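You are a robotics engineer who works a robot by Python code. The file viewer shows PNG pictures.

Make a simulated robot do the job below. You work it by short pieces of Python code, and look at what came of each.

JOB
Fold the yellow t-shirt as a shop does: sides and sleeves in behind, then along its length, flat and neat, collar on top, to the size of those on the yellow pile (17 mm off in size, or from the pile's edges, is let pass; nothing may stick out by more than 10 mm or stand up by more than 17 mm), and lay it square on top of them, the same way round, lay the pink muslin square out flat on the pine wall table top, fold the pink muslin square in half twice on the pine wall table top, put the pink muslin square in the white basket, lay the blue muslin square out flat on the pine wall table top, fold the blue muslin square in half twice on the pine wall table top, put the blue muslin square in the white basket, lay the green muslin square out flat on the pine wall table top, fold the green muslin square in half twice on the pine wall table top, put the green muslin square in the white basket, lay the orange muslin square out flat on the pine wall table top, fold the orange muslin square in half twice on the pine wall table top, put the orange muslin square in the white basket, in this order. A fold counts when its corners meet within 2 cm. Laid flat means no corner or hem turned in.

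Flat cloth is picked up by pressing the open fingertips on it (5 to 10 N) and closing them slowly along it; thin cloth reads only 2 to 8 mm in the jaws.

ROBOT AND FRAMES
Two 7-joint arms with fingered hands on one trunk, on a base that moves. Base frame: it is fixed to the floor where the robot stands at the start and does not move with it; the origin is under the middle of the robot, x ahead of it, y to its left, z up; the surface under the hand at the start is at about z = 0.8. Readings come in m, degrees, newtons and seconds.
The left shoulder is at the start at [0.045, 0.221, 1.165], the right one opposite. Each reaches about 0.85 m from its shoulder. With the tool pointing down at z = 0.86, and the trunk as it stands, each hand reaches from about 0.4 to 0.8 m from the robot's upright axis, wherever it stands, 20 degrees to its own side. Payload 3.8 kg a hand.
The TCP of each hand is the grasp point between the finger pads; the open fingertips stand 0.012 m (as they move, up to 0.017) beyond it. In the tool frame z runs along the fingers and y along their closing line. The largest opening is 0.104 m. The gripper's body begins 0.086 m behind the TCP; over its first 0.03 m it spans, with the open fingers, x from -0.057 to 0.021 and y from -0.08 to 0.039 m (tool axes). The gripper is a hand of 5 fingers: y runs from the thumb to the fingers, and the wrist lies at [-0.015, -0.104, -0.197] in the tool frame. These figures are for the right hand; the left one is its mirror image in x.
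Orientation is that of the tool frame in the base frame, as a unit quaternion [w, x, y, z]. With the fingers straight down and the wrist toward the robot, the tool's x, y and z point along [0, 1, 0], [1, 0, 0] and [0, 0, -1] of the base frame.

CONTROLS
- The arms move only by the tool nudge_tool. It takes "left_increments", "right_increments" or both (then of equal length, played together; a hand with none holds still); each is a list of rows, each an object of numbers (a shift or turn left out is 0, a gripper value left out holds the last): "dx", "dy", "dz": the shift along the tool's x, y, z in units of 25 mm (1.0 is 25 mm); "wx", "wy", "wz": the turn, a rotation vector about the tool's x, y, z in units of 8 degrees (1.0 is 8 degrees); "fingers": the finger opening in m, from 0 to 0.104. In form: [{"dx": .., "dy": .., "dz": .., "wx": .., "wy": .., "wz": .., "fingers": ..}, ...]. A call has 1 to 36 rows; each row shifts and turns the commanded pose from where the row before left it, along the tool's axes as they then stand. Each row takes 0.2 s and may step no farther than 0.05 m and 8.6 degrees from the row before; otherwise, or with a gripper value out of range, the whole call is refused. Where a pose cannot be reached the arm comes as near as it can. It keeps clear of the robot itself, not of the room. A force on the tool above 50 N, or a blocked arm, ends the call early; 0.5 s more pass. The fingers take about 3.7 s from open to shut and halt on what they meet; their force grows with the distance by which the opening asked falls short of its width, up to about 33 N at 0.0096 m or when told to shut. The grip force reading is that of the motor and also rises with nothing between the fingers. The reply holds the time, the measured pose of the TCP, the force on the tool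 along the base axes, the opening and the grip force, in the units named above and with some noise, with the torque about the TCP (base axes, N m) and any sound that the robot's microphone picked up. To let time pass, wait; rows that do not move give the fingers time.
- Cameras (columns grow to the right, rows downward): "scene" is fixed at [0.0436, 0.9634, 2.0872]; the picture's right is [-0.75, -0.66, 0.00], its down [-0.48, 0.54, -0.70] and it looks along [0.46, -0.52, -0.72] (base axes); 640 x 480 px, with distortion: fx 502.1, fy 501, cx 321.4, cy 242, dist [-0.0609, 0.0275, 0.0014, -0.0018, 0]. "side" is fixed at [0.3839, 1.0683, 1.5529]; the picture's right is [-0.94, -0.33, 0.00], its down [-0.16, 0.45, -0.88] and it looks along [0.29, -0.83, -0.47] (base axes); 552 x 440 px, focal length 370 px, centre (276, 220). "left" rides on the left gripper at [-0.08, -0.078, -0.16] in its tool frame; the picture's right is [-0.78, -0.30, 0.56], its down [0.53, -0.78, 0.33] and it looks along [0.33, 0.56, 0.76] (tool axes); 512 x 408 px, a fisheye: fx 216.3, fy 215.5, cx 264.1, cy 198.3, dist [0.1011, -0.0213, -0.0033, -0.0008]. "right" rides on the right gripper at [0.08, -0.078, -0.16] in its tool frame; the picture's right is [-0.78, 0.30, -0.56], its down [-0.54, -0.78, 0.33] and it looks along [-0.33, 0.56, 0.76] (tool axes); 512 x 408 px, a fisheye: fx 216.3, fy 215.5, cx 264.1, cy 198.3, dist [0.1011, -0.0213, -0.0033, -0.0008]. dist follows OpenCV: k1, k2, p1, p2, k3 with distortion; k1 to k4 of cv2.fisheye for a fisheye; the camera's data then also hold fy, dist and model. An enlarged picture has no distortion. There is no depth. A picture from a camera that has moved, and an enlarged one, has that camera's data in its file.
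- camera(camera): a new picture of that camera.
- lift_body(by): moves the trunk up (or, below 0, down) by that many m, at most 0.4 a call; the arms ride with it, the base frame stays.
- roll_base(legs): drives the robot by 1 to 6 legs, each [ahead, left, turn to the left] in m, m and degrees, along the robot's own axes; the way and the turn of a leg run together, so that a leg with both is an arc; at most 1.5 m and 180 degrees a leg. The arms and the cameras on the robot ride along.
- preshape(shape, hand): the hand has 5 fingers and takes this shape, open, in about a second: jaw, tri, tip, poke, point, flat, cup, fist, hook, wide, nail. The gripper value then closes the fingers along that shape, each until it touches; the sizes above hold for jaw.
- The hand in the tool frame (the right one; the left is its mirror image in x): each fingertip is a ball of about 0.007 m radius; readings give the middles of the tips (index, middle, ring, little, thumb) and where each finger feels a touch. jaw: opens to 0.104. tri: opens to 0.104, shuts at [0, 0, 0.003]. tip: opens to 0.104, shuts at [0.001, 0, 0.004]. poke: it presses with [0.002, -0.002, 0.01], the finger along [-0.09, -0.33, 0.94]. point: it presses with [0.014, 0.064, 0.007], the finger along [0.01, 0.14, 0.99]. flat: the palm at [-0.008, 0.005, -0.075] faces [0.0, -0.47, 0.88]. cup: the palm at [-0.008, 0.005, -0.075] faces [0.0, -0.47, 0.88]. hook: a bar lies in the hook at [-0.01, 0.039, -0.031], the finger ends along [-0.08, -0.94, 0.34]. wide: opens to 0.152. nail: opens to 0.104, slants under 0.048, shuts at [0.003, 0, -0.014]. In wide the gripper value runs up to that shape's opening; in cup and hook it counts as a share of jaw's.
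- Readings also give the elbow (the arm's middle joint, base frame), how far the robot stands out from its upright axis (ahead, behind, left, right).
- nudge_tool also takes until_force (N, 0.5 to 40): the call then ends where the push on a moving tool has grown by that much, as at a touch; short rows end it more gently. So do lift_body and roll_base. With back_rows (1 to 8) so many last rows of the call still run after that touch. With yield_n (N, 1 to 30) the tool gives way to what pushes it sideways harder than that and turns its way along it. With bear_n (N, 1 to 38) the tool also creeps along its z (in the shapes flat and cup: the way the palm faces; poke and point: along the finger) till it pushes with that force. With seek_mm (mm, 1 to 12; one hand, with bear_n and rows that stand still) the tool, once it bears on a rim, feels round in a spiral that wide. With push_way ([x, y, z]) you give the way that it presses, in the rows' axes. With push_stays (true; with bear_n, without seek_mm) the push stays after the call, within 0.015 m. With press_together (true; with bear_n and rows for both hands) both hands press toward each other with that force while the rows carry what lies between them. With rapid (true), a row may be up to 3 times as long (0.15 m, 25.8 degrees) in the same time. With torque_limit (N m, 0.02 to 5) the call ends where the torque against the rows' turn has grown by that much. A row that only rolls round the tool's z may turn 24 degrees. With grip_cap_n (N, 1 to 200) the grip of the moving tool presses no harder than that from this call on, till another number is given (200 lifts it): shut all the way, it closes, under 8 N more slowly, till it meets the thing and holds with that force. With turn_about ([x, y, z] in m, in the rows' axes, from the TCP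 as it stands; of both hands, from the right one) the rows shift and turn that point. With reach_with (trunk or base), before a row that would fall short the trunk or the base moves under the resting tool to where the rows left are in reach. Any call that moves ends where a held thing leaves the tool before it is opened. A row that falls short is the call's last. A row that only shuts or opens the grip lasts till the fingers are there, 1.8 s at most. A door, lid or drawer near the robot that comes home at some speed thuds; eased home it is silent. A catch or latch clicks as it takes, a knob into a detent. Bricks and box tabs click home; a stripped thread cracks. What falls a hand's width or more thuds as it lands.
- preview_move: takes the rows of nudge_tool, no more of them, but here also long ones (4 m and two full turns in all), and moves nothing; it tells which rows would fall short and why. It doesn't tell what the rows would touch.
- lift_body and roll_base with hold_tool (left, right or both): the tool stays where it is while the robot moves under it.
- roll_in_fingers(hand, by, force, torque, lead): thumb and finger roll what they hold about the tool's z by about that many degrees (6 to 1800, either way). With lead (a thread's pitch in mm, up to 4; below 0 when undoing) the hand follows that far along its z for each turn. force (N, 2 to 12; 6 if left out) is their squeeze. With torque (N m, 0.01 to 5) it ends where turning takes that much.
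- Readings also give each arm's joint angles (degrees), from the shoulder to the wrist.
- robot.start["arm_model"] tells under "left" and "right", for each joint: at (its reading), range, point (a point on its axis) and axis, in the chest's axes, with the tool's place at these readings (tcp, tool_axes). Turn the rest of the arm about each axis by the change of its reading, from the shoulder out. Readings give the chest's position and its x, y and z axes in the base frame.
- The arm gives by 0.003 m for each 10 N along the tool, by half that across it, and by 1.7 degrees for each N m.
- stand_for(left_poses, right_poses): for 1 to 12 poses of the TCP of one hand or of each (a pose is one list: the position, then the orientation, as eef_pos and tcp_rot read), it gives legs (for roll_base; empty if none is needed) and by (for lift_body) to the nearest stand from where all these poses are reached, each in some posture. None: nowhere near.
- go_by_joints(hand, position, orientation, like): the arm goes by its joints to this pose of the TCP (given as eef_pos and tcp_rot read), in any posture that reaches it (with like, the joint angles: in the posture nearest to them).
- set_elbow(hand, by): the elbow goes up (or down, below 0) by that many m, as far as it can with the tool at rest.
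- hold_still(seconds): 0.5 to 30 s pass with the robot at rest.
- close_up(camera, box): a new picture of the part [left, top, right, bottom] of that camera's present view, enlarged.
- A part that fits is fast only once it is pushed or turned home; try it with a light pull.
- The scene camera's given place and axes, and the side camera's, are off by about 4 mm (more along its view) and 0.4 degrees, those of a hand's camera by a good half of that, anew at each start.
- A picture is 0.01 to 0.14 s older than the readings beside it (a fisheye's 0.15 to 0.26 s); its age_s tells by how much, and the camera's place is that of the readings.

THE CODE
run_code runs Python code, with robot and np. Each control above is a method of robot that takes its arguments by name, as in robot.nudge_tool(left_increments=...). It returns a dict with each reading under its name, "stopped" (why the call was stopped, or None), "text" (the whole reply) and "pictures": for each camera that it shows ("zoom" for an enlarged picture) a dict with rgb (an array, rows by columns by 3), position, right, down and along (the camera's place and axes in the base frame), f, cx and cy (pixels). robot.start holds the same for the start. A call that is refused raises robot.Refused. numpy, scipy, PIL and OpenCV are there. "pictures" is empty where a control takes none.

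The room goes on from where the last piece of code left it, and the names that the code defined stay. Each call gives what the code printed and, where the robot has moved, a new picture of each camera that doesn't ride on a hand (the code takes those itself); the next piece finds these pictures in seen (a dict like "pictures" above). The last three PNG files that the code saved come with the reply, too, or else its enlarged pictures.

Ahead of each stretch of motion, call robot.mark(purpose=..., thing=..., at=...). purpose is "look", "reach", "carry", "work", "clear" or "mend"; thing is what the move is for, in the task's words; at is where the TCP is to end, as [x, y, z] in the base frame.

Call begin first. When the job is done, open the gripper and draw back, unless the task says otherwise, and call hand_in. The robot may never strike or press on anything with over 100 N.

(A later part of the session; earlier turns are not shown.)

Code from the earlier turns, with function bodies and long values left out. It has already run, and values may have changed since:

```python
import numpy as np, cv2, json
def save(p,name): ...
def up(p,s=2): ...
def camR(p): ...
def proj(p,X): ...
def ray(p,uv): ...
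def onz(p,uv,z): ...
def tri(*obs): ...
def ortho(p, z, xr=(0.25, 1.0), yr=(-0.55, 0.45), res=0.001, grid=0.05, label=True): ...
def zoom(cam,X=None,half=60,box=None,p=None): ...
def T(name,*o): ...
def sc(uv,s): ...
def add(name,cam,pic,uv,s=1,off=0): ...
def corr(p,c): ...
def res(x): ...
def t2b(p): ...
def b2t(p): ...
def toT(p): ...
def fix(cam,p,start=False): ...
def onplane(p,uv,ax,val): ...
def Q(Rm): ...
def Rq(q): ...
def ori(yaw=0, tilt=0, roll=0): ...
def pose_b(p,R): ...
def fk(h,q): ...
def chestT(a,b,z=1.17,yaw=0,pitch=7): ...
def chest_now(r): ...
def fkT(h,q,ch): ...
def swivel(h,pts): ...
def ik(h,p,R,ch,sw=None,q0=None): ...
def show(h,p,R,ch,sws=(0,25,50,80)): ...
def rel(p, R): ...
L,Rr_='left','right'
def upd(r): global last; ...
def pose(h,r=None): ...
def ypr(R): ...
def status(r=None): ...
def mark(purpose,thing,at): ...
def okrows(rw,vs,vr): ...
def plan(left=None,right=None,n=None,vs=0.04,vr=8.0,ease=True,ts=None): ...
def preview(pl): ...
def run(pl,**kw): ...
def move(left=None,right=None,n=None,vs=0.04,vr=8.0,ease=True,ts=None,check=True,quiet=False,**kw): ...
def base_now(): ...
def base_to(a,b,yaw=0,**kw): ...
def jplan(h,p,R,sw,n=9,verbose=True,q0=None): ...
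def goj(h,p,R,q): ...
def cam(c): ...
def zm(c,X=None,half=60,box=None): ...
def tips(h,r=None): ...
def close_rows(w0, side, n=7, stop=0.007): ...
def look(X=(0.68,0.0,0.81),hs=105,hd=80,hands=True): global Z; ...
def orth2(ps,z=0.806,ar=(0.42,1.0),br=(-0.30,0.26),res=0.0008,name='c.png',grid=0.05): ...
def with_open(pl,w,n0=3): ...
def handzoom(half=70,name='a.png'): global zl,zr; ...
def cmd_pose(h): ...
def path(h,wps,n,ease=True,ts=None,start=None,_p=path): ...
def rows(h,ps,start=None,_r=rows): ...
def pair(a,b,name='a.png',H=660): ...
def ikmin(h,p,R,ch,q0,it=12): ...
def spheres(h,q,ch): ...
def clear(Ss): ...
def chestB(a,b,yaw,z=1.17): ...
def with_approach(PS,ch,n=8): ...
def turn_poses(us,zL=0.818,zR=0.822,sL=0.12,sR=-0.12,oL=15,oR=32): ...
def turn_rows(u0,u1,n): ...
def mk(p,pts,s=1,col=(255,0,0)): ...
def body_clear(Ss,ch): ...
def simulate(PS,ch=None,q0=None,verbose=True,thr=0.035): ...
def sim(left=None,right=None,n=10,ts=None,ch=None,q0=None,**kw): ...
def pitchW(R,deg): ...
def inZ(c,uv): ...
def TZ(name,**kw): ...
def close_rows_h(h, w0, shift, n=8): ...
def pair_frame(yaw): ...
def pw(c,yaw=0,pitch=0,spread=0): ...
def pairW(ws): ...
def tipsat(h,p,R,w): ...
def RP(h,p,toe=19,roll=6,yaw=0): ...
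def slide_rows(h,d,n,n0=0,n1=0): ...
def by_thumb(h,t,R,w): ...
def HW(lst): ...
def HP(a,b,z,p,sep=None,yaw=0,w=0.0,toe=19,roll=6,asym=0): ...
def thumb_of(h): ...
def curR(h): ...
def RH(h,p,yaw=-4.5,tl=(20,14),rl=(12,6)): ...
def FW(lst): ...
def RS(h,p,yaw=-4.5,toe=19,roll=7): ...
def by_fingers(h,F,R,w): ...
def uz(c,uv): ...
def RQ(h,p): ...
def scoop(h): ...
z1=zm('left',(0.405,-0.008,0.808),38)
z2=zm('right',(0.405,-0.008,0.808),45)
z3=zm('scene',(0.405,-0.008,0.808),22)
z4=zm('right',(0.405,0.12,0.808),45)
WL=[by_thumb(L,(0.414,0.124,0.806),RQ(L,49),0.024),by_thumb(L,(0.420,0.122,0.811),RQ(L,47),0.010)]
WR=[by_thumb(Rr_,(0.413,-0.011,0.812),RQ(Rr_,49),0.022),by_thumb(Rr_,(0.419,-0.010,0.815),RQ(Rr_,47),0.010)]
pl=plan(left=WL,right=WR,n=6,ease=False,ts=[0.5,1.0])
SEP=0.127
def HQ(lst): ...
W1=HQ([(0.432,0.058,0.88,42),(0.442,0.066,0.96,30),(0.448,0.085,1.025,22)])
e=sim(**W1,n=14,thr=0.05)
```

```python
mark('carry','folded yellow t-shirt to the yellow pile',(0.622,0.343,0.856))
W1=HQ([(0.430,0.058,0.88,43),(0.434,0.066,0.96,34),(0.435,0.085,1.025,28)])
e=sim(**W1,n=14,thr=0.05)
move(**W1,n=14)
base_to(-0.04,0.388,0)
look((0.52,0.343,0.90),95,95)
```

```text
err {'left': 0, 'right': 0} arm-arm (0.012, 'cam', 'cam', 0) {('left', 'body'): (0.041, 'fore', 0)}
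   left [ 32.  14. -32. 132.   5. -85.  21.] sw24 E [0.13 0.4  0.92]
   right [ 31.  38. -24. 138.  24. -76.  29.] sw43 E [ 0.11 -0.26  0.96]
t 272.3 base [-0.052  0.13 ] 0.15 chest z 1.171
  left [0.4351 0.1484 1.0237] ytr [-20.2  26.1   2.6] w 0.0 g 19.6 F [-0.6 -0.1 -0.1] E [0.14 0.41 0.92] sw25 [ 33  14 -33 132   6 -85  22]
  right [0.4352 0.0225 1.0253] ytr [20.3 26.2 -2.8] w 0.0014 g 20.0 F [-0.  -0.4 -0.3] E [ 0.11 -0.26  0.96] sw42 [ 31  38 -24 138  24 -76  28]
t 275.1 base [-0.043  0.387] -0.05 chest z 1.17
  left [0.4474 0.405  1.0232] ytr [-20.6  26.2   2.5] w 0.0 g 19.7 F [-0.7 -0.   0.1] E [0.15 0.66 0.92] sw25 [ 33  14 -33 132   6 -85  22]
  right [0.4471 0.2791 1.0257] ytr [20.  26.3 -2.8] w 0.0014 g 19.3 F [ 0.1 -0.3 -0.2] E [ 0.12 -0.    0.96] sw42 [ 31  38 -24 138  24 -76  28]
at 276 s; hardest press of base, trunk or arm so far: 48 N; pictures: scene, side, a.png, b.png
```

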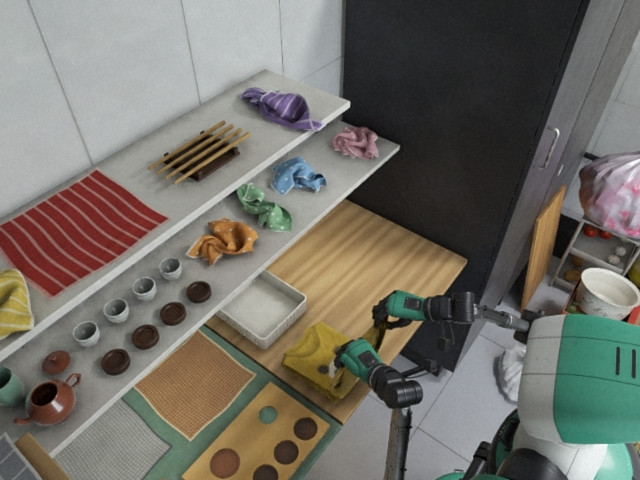

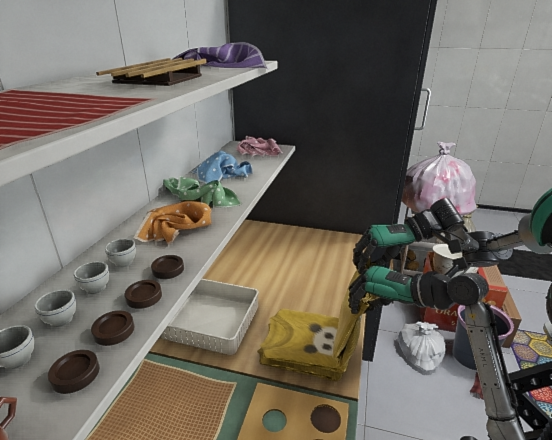

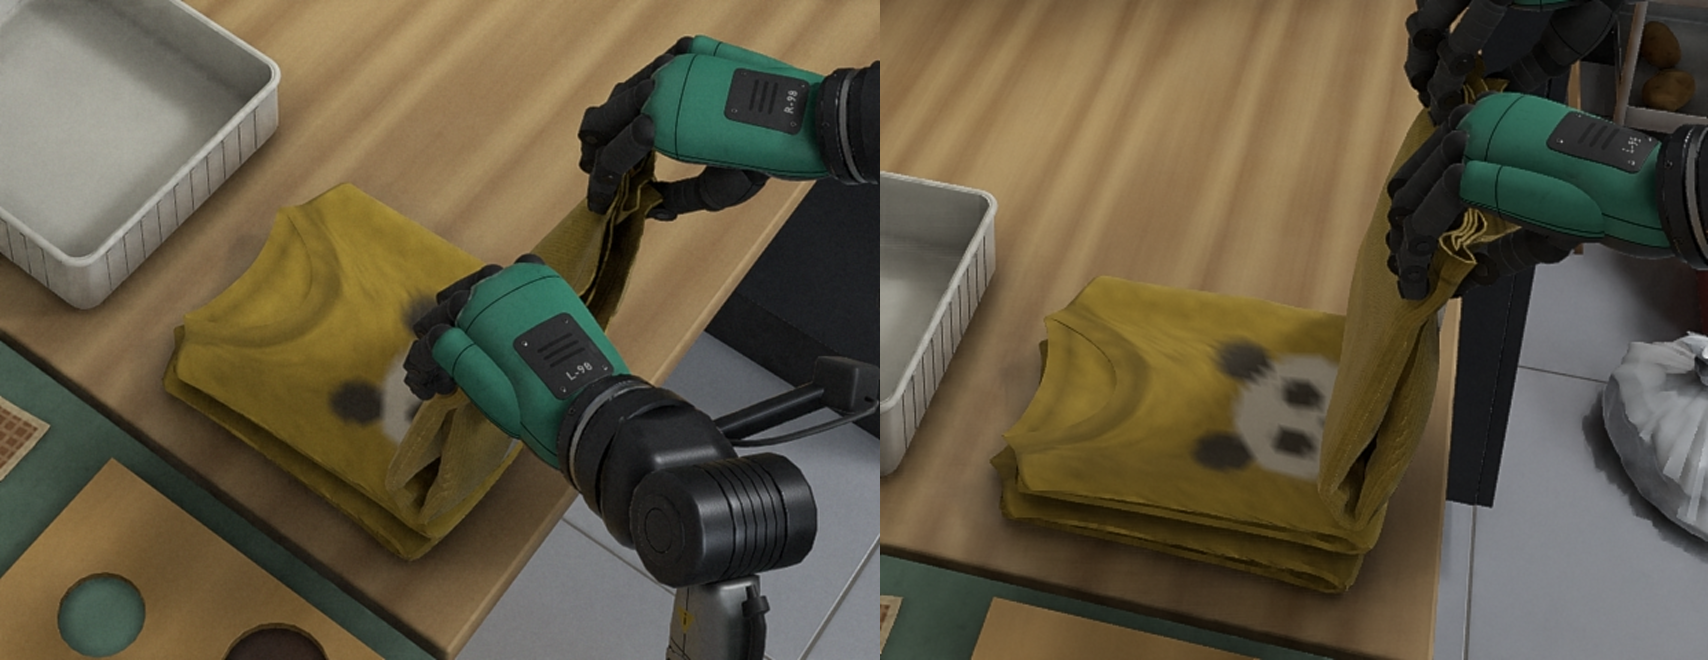

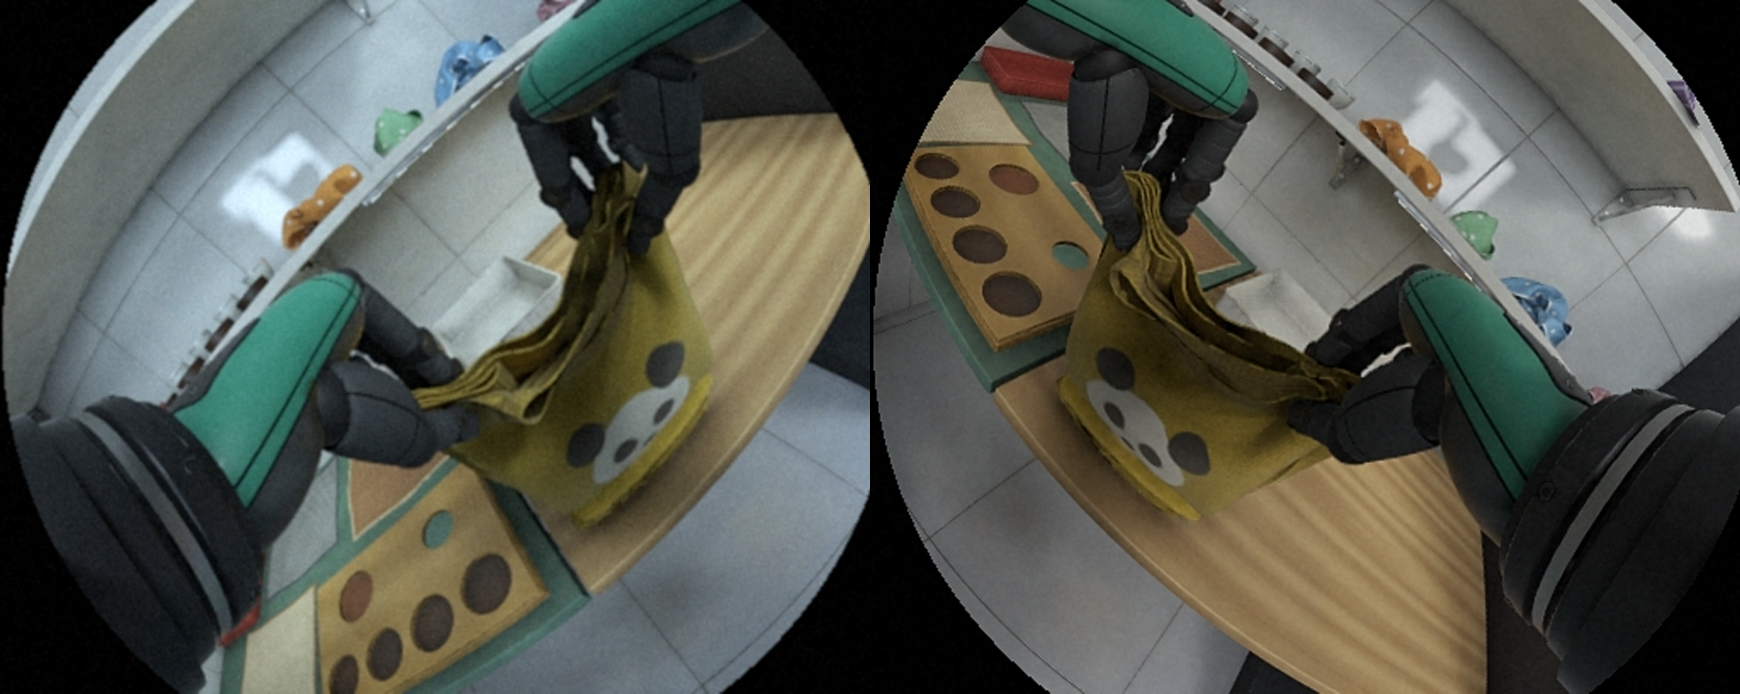

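```python
TZ('fold L bottom',scene=(417,524),side=(1350,525))
TZ('pile shoulder L',scene=(176,372),side=(1016,489))
TZ('pile shoulder R',scene=(349,183),side=(1102,277))
TZ('pile col L',scene=(185,316),side=(1003,436)); TZ('pile col R',scene=(278,207),side=(1044,321))
print([ (j['range']) for j in robot.start['arm_model']['right']['joints']] if 'joints' in robot.start['arm_model']['right'] else robot.start['arm_model']['right'].keys())
W2=HQ([(0.418,0.343,1.02,28),(0.416,0.343,1.0,26),(0.46,0.343,0.982,16),(0.52,0.343,0.945,5),(0.575,0.343,0.895,-6),(0.605,0.343,0.866,-14)])
e=sim(**W2,n=24,thr=0.04); print(preview(plan(**W2,n=18)))
```

```text
fold L bottom [0.4743 0.4299 0.8533] [array([-0.9, -2.8]), array([2.1, 2.4])]
pile shoulder L [0.6601 0.4278 0.8246] [array([-0.6, -1.2]), array([1.1, 1. ])]
pile shoulder R [0.6544 0.2573 0.8362] [array([0.4, 0.6]), array([-0.3, -0.4])]
pile col L [0.6781 0.3969 0.8301] [array([ 0., -0.]), array([0.2, 0.1])]
pile col R [0.6831 0.2959 0.8269] [array([0.7, 1.2]), array([-0.8, -0.8])]
dict_keys(['at', 'range', 'point', 'axis', 'slides', 'tcp', 'tool_axes'])
err {'left': 0.0001, 'right': 0.0002} arm-arm (0.015, 'cam', 'cam', 23) {('left', 'pile'): (0.038, 'knuck', 23)}
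   left [ 63.  -2. -24.  50.  28. -79.   6.] sw19 E [0.26 0.58 1.03]
   right [ 64.  12. -33.  56.  45. -79.   5.] sw34 E [0.26 0.12 1.03]
every row is in reach
at 276 s; hardest press of base, trunk or arm so far: 48 N; pictures: scene, side
```

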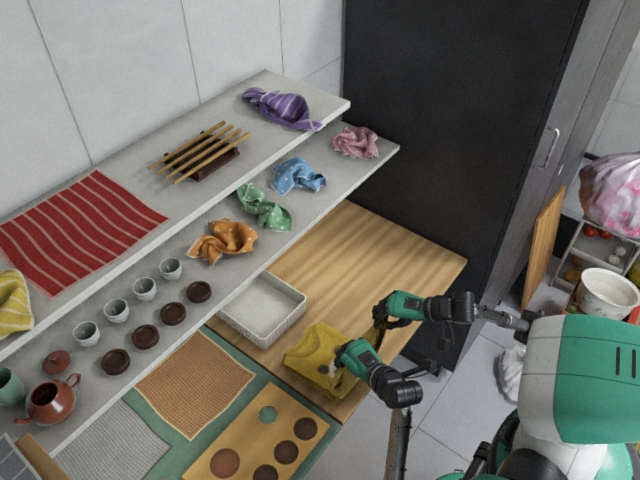

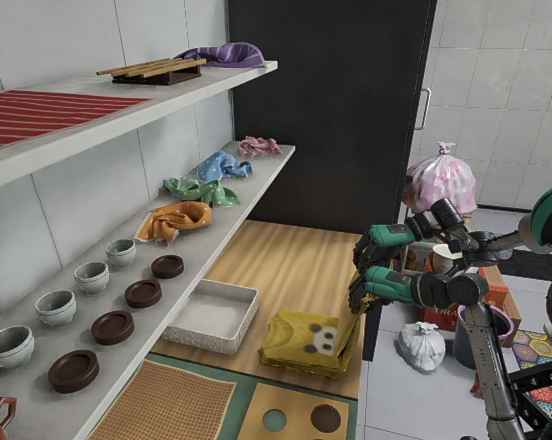

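```python
W2=HQ([(0.420,0.343,1.02,28),(0.418,0.343,1.003,26),(0.455,0.343,0.995,17),(0.51,0.343,0.968,7),(0.562,0.343,0.922,-4),(0.594,0.343,0.88,-12),(0.606,0.343,0.863,-15)])
e=sim(**W2,n=24,thr=0.04)
move(**W2,n=22)
look((0.56,0.343,0.85),85,85)
orth2([Z['scene'],Z['side']],0.84,(0.40,0.72),(0.19,0.50),0.0005)
```

```text
err {'left': 0.0001, 'right': 0.0002} arm-arm (0.015, 'cam', 'cam', 23) {('left', 'pile'): (0.035, 'knuck', 23), ('right', 'pile'): (0.038, 'knuck', 23)}
   left [ 64.  -3. -24.  47.  28. -78.   6.] sw18 E [0.26 0.58 1.03]
   right [ 64.  12. -33.  53.  45. -79.   4.] sw34 E [0.26 0.12 1.03]
t 280.7 base [-0.043  0.386] -0.05 chest z 1.17
  left [0.6056 0.4055 0.8632] ytr [-16.5 -14.5 -11.4] w 0.0 g 20.0 F [-0.6 -0.4  3.2] E [0.27 0.6  1.05] sw37 [ 68   3 -40  47  44 -75  11]
  right [0.6046 0.2782 0.8667] ytr [ 16.7 -14.4  11.6] w 0.0014 g 20.0 F [-0.9 -0.2  1.7] E [0.26 0.12 1.03] sw34 [ 64  12 -33  54  44 -79   4]
at 281 s; hardest press of base, trunk or arm so far: 48 N; pictures: scene, side, a.png, b.png, c.png
```

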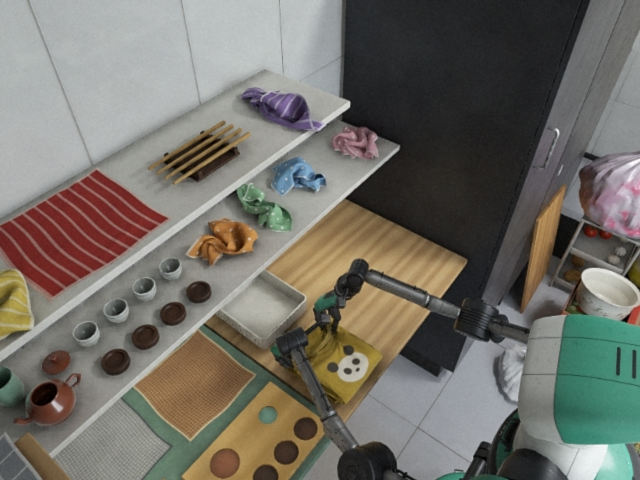

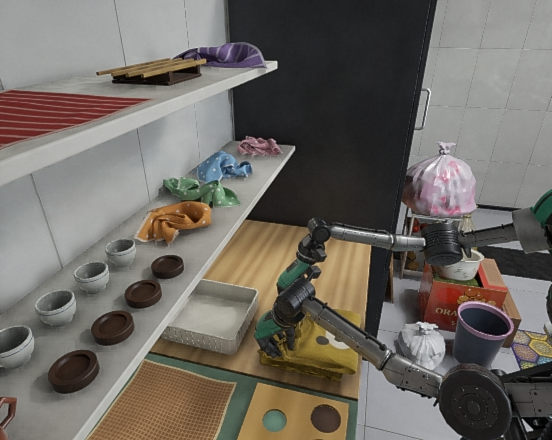

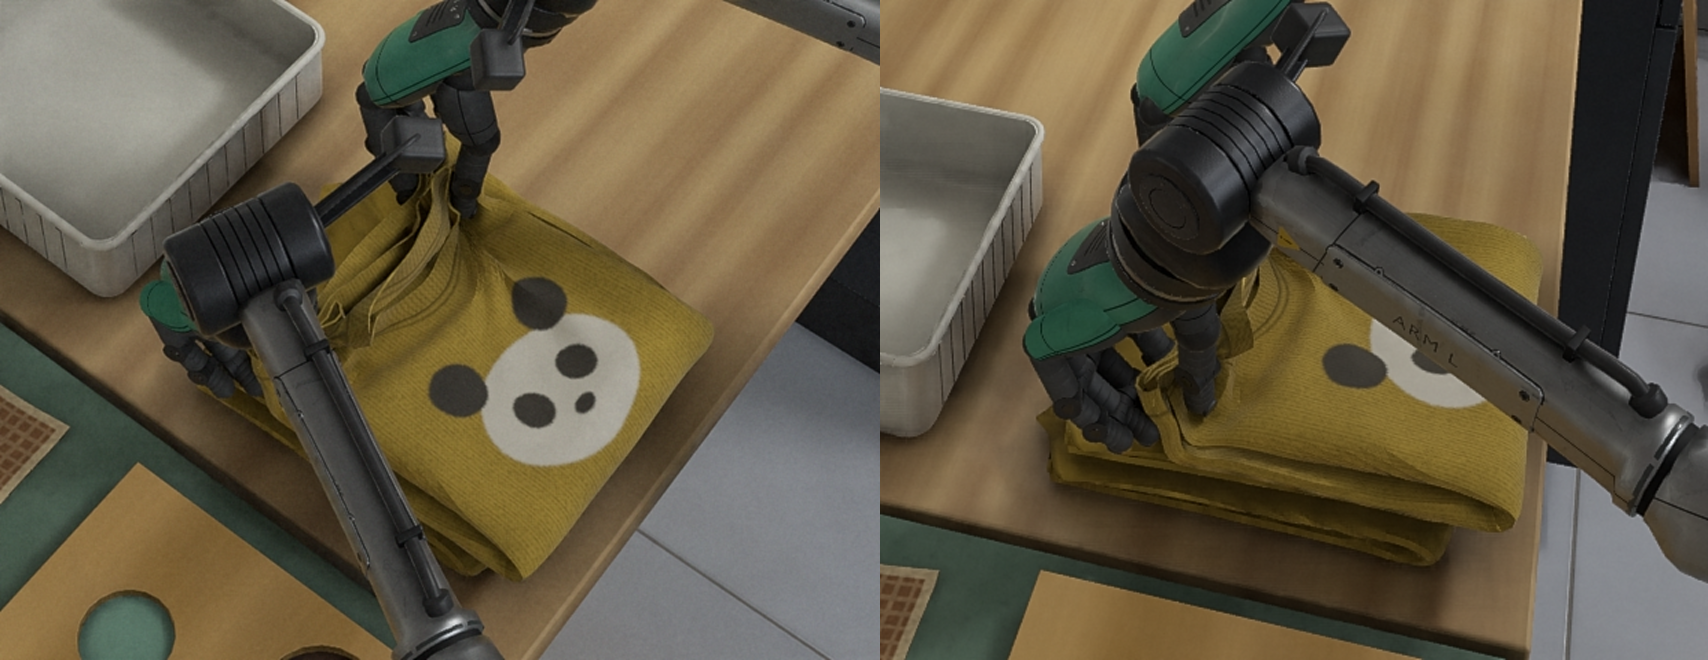

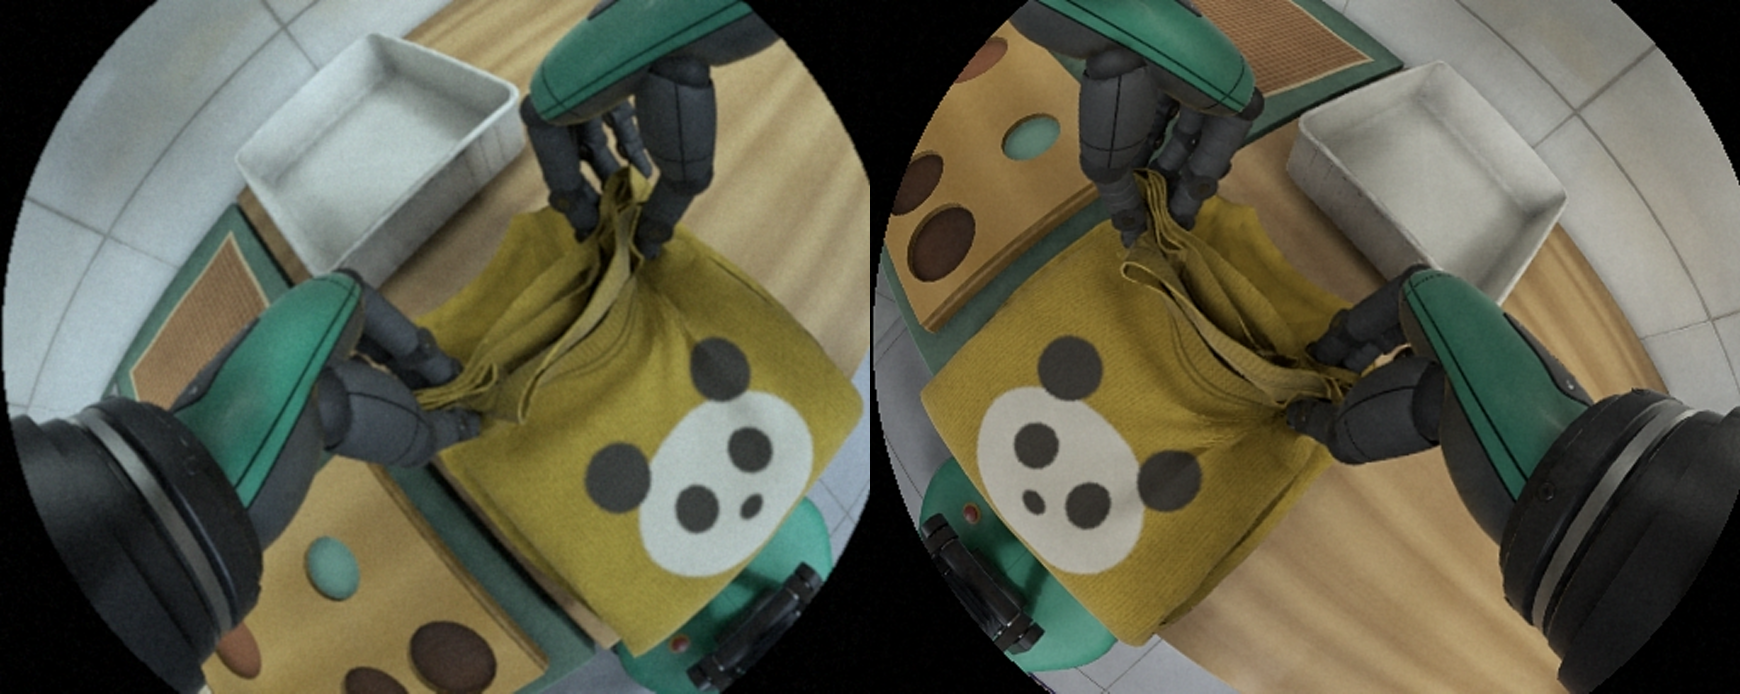

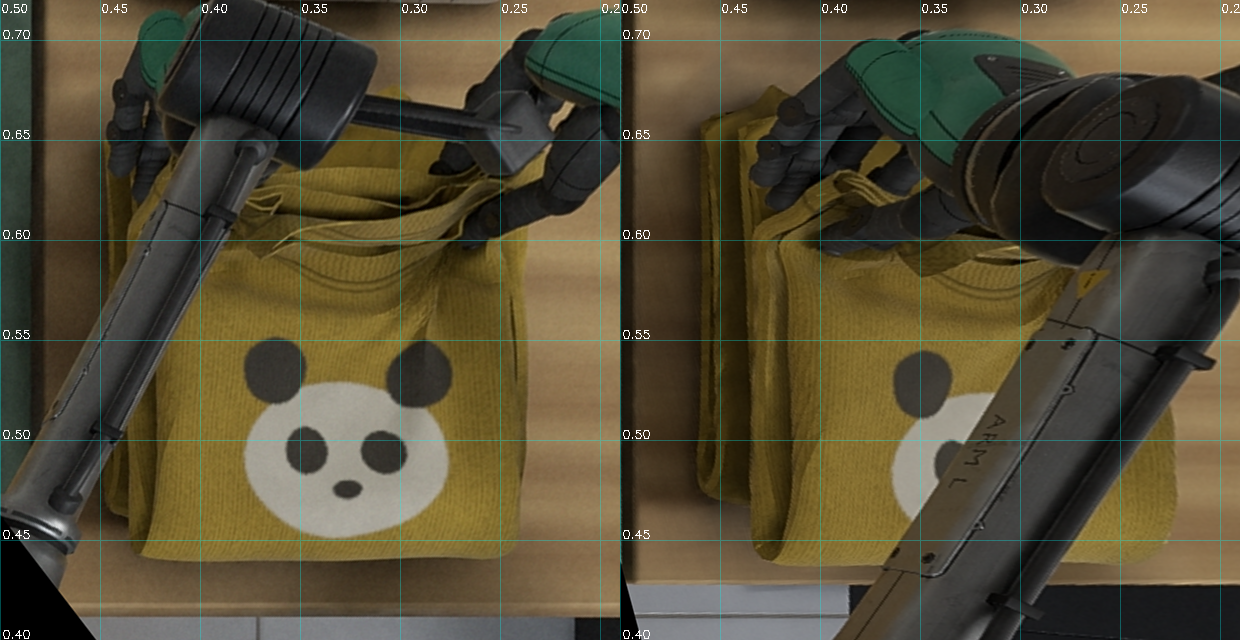

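```python
W3=HQ([(0.614,0.343,0.868,-14),(0.626,0.343,0.867,-13)])
e=sim(**W3,n=6,thr=0.03)
move(**W3,n=5)
look((0.56,0.343,0.85),85,85)
orth2([Z['scene'],Z['side']],0.84,(0.40,0.72),(0.19,0.50),0.0005)
```

```text
err {'left': 0.0002, 'right': 0.0001} arm-arm (0.014, 'cam', 'cam', 0) {}
   left [ 72.   1. -40.  39.  44. -70.   8.] sw36 E [0.28 0.59 1.06]
   right [ 68.   9. -33.  46.  44. -75.   1.] sw33 E [0.27 0.13 1.05]
t 283.2 base [-0.043  0.386] -0.05 chest z 1.17
  left [0.6258 0.4057 0.8657] ytr [-16.9 -12.3 -11.1] w 0.0 g 19.5 F [-0.7 -0.7  1.2] E [0.28 0.59 1.06] sw36 [ 72   1 -40  40  44 -71   8]
  right [0.6269 0.2805 0.8668] ytr [ 17.  -12.6  10.9] w 0.0014 g 20.1 F [-1.  -0.4  1.5] E [0.27 0.13 1.05] sw33 [ 68   9 -33  46  44 -75   1]
at 283 s; hardest press of base, trunk or arm so far: 48 N; pictures: scene, side, a.png, b.png, c.png
```

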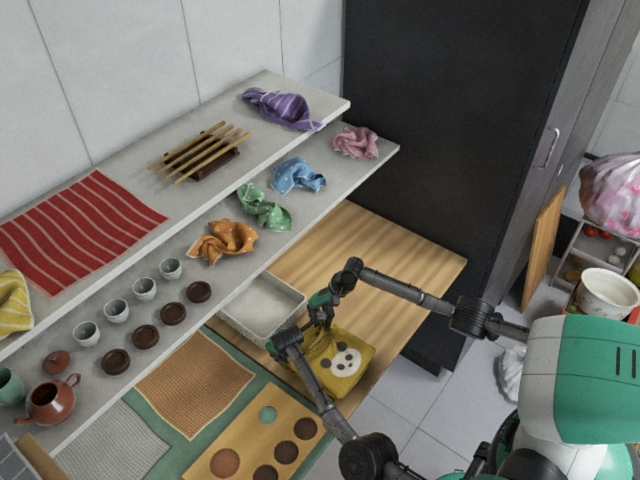

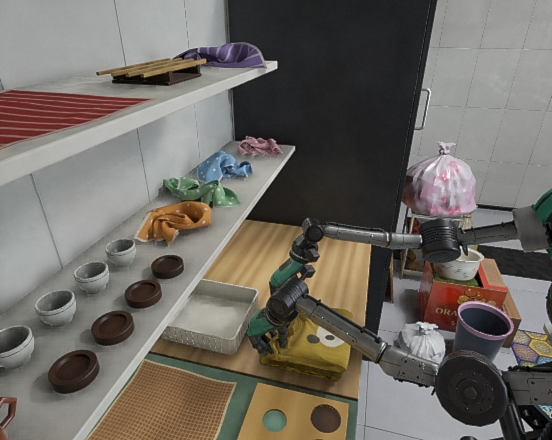

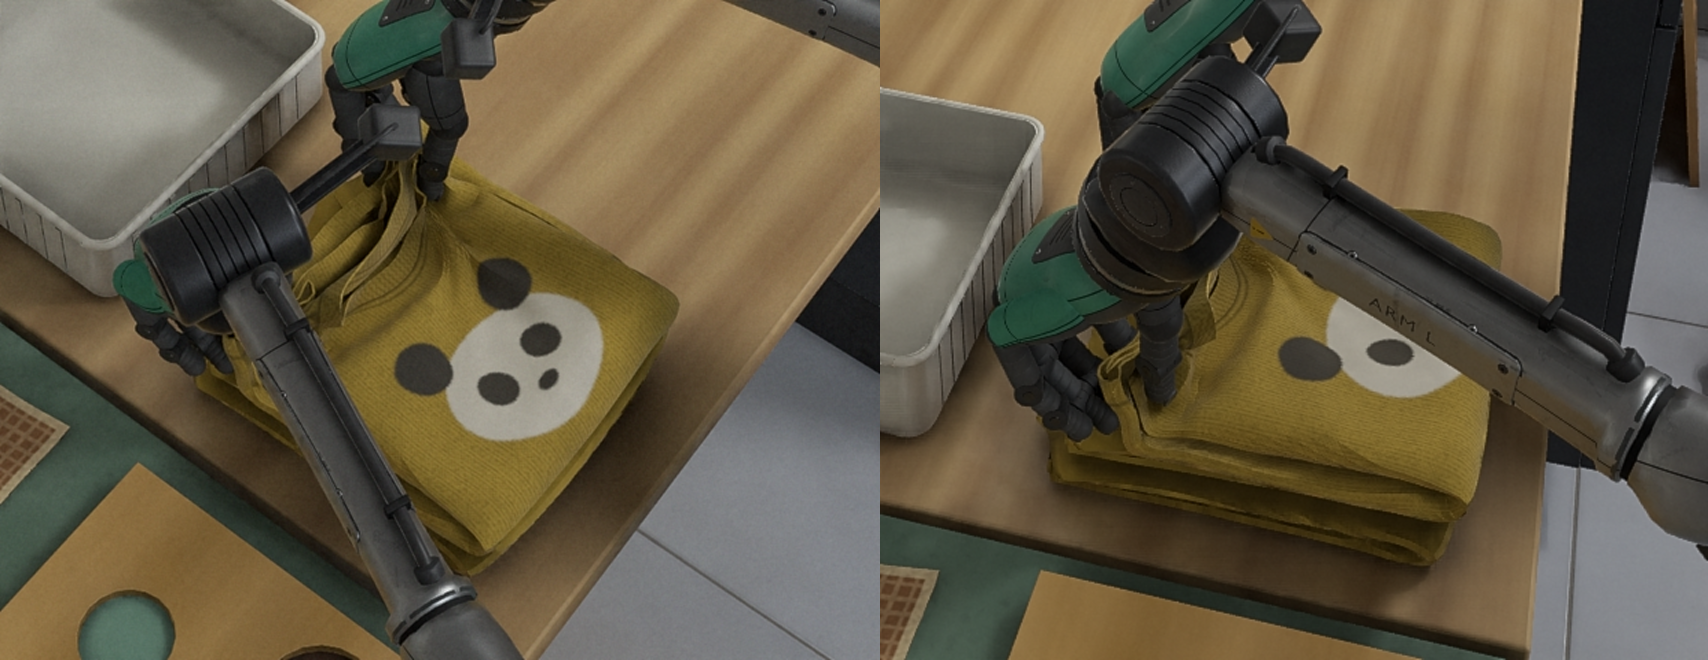

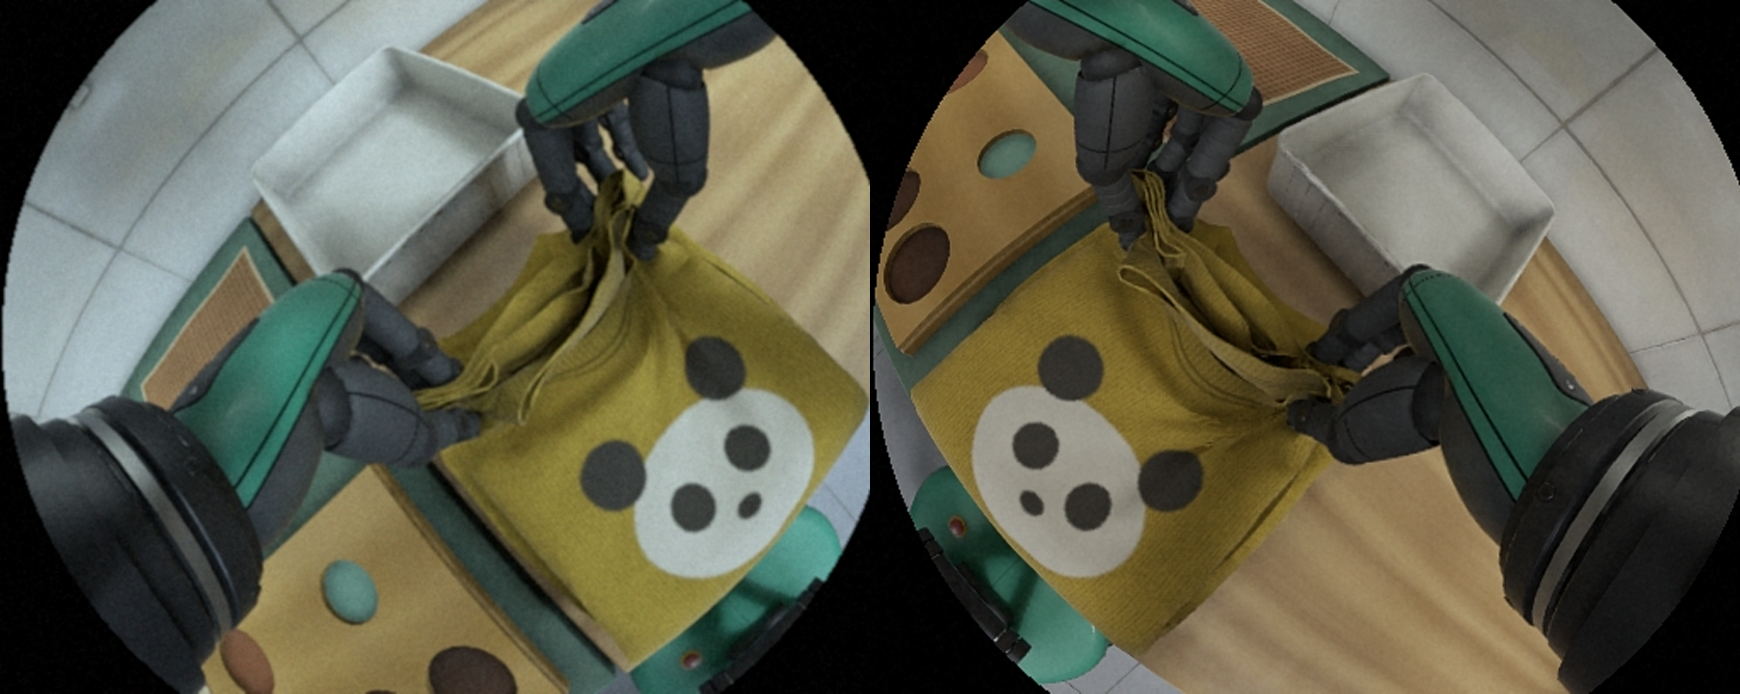

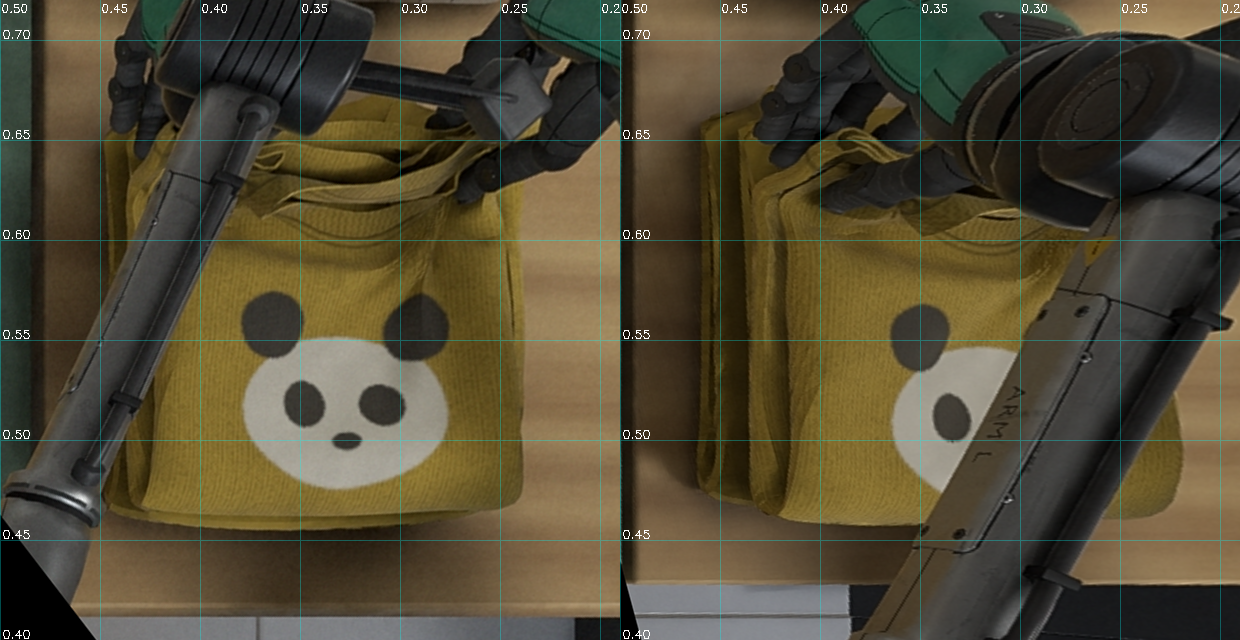

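```python
W={}
for h in(L,Rr_):
    p,R=cmd_pose(h); t=p+R@np.array([0,-0.010,0.002])
    W[h]=[by_thumb(h,t+[0.002,0,0.0],RP(h,0,19,7),0.022),by_thumb(h,t+[0.004,0,0.0],RP(h,16,19,7),0.052)]
    print(tipsat(h,*W[h][1]).tolist())
e=sim(**W,n=6,thr=0.04)
assert e[1][0]>0.003
mark('clear','yellow t-shirt on the pile',(0.655,0.343,0.88))
move(**W,n=10,ease=False)
look((0.60,0.343,0.85),85,85)
```

```text
[[0.679, 0.381, 0.882], [0.685, 0.397, 0.881], [0.691, 0.413, 0.885], [0.692, 0.429, 0.899], [0.62, 0.409, 0.866]]
[[0.68, 0.305, 0.883], [0.686, 0.289, 0.882], [0.692, 0.273, 0.886], [0.693, 0.257, 0.9], [0.621, 0.277, 0.867]]
err {'left': 0, 'right': 0} arm-arm (-0.003, 'cam', 'cam', 5) {}
   left [ 57.  11. -44.  69.  25. -51.  20.] sw40 E [0.24 0.64 0.99]
   right [ 51.  17. -34.  74.  31. -53.   7.] sw36 E [0.22 0.09 0.98]
Traceback (most recent call last):
  File "code120", line 7, in <module>
    assert e[1][0]>0.003
           ^^^^^^^^^^^^^
AssertionError
at 283 s; hardest press of base, trunk or arm so far: 48 N; pictures: none, as the robot has not moved
```

```python
W={}
for h in(L,Rr_):
    p,R=cmd_pose(h); t=p+R@np.array([0,-0.010,0.002])
    W[h]=[by_thumb(h,t+[0.002,0,0.0],RP(h,0,19,9),0.022),by_thumb(h,t+[0.004,0,0.0],RP(h,18,18,12),0.052)]
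    print(tipsat(h,*W[h][1]).tolist())
e=sim(**W,n=6,thr=0.04)
assert e[1][0]>0.006
mark('clear','yellow t-shirt on the pile',(0.655,0.343,0.88))
move(**W,n=10,ease=False)
look((0.60,0.343,0.85),85,85)
```

```text
[[0.679, 0.382, 0.884], [0.685, 0.398, 0.883], [0.691, 0.414, 0.885], [0.692, 0.431, 0.897], [0.62, 0.409, 0.866]]
[[0.68, 0.304, 0.885], [0.686, 0.288, 0.884], [0.692, 0.272, 0.886], [0.693, 0.255, 0.898], [0.621, 0.277, 0.867]]
err {'left': 0.0001, 'right': 0} arm-arm (0.015, 'cam', 'cam', 0) {}
   left [ 55.  12. -41.  70.  28. -48.  18.] sw38 E [0.23 0.65 0.99]
   right [ 50.  18. -31.  74.  36. -50.   5.] sw34 E [0.21 0.09 0.98]
t 285.7 base [-0.043  0.386] -0.05 chest z 1.17
  left [0.6505 0.3993 0.8772] ytr [-21.   17.   -5.8] w 0.0504 g 0.0 F [-0.2  0.1 -0.1] E [0.23 0.65 0.99] sw37 [ 54  12 -40  70  29 -49  17]
  right [0.651  0.2876 0.8787] ytr [20.7 17.2  6.1] w 0.0497 g 0.1 F [-0.1 -0.7  0.1] E [0.21 0.09 0.97] sw33 [ 49  17 -30  74  35 -50   5]
at 286 s; hardest press of base, trunk or arm so far: 48 N; pictures: scene, side, a.png, b.png
```

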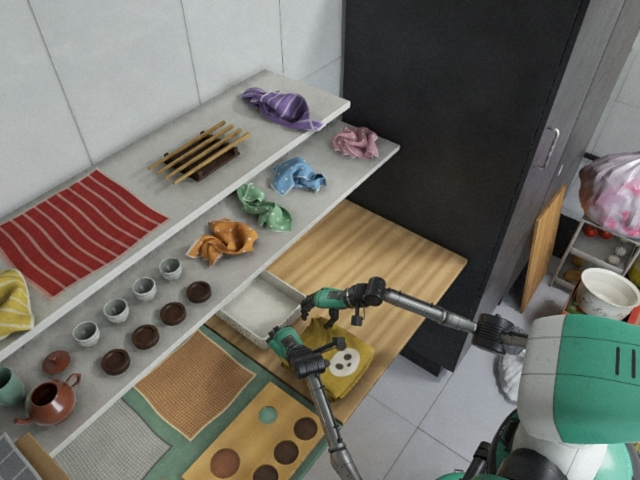

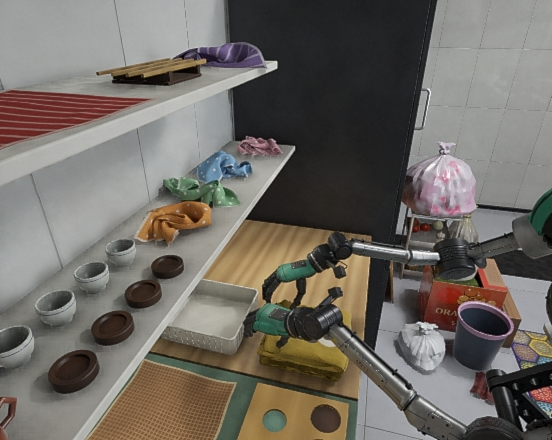

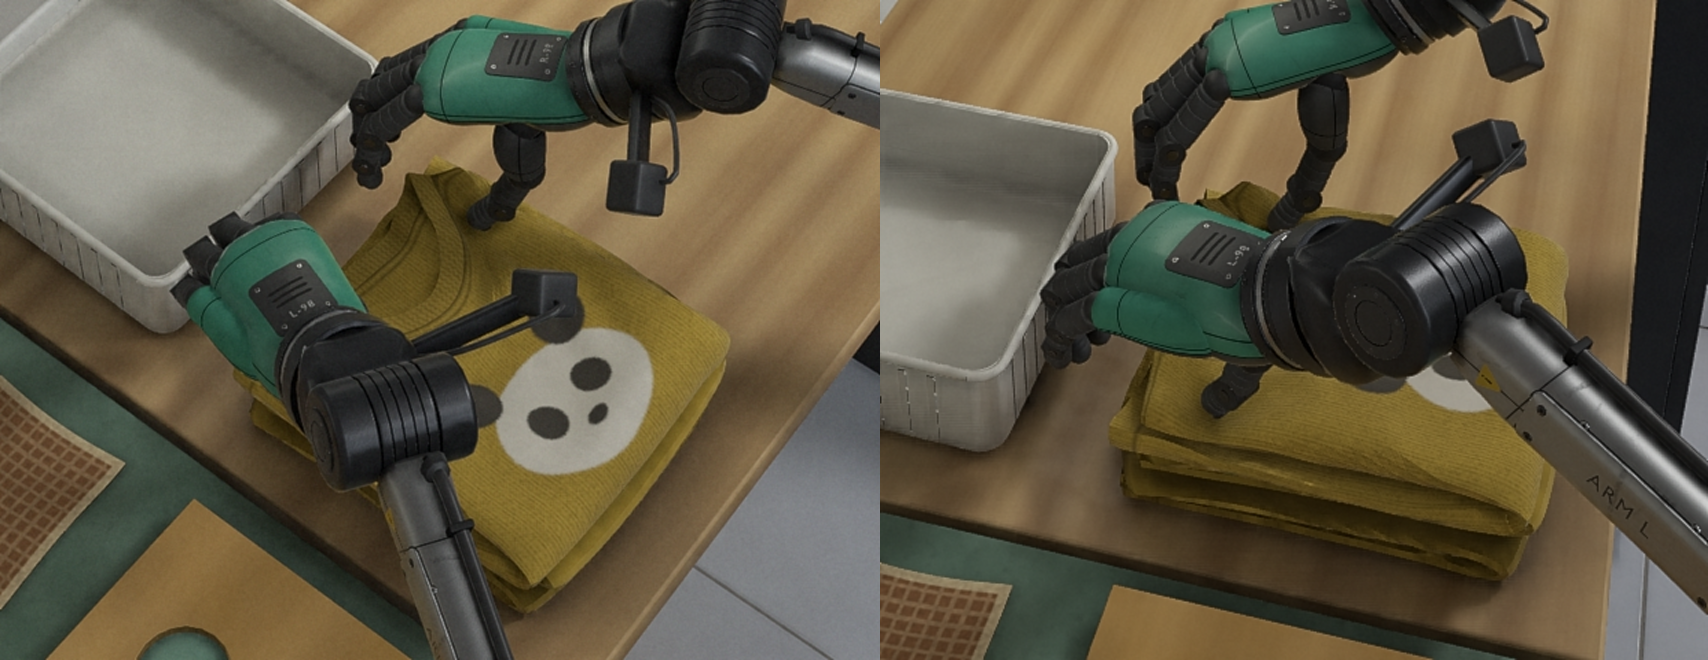

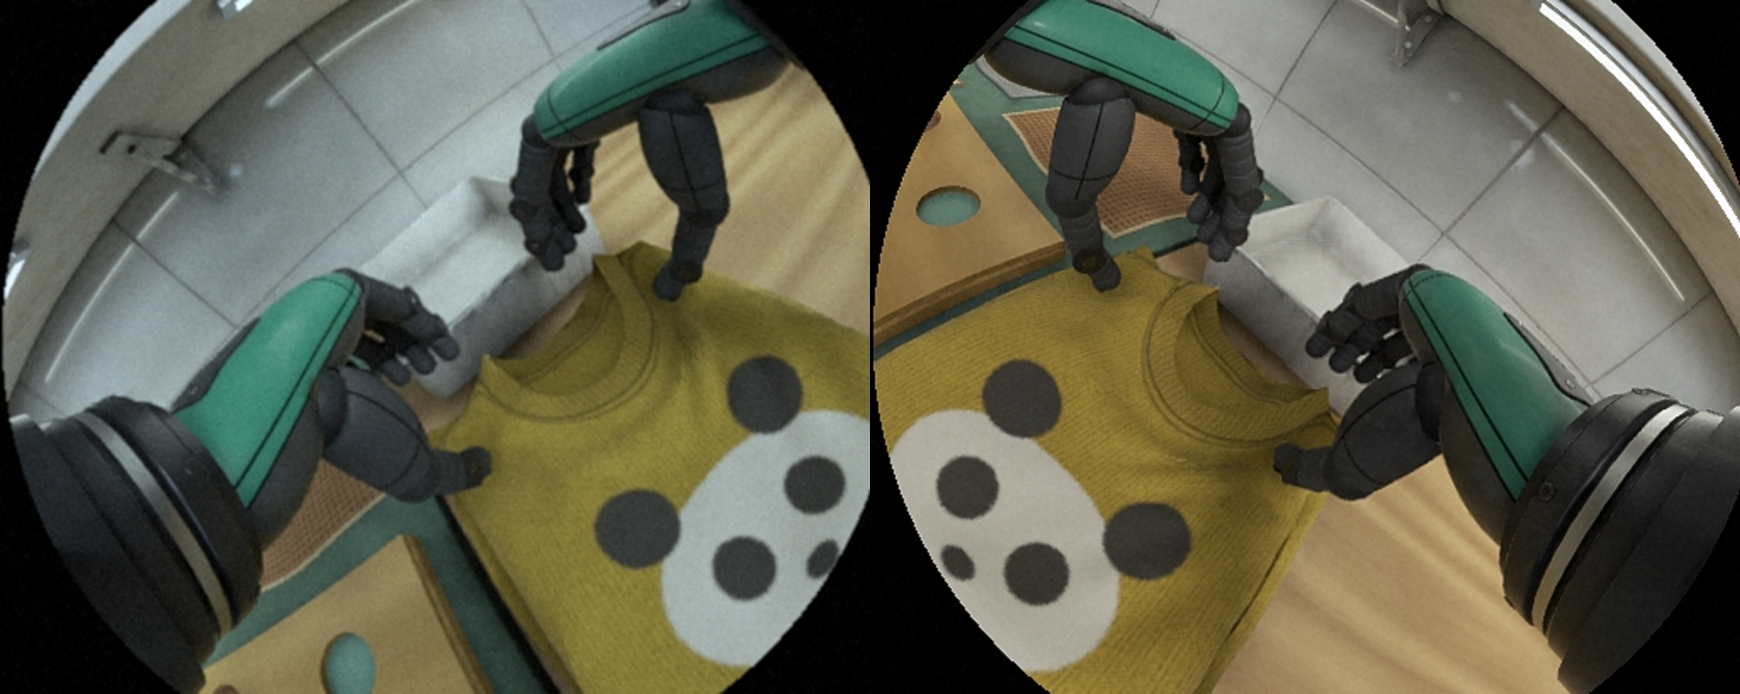

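```python
WL=[((0.64,0.41,0.91),RP(L,20,18,12),0.052),((0.48,0.47,0.95),RP(L,32,14,6),0.052)]
WR=[((0.64,0.277,0.91),RP(Rr_,20,18,12),0.052),((0.48,0.22,0.95),RP(Rr_,32,14,6),0.052)]
e=sim(left=WL,right=WR,n=10)
move(left=WL,right=WR,n=9)
look((0.57,0.343,0.85),70,70)
orth2([Z['scene'],Z['side'],Z['right']],0.85,(0.42,0.72),(0.21,0.48),0.0005)
```

```text
err {'left': 0, 'right': 0} arm-arm (0.037, 'cam', 'cam', 0) {}
   left [ 25.  35. -34. 129.   3. -62.  38.] sw41 E [0.1  0.76 0.94]
   right [ 12.  39. -15. 131.  16. -54.  25.] sw41 E [ 0.05 -0.01  0.94]
t 288.0 base [-0.043  0.386] -0.05 chest z 1.17
  left [0.4802 0.4698 0.9506] ytr [-15.   31.2   1.9] w 0.0514 g 0.1 F [-0.6  0.   0.2] E [0.1  0.76 0.94] sw42 [ 25  36 -34 129   3 -62  39]
  right [0.4802 0.2196 0.9506] ytr [15.2 31.1 -2.3] w 0.0511 g 0.1 F [ 0.2 -0.5  0.2] E [ 0.05 -0.01  0.94] sw42 [ 12  39 -15 131  16 -54  25]
at 288 s; hardest press of base, trunk or arm so far: 48 N; pictures: scene, side, a.png, b.png, c.png
```

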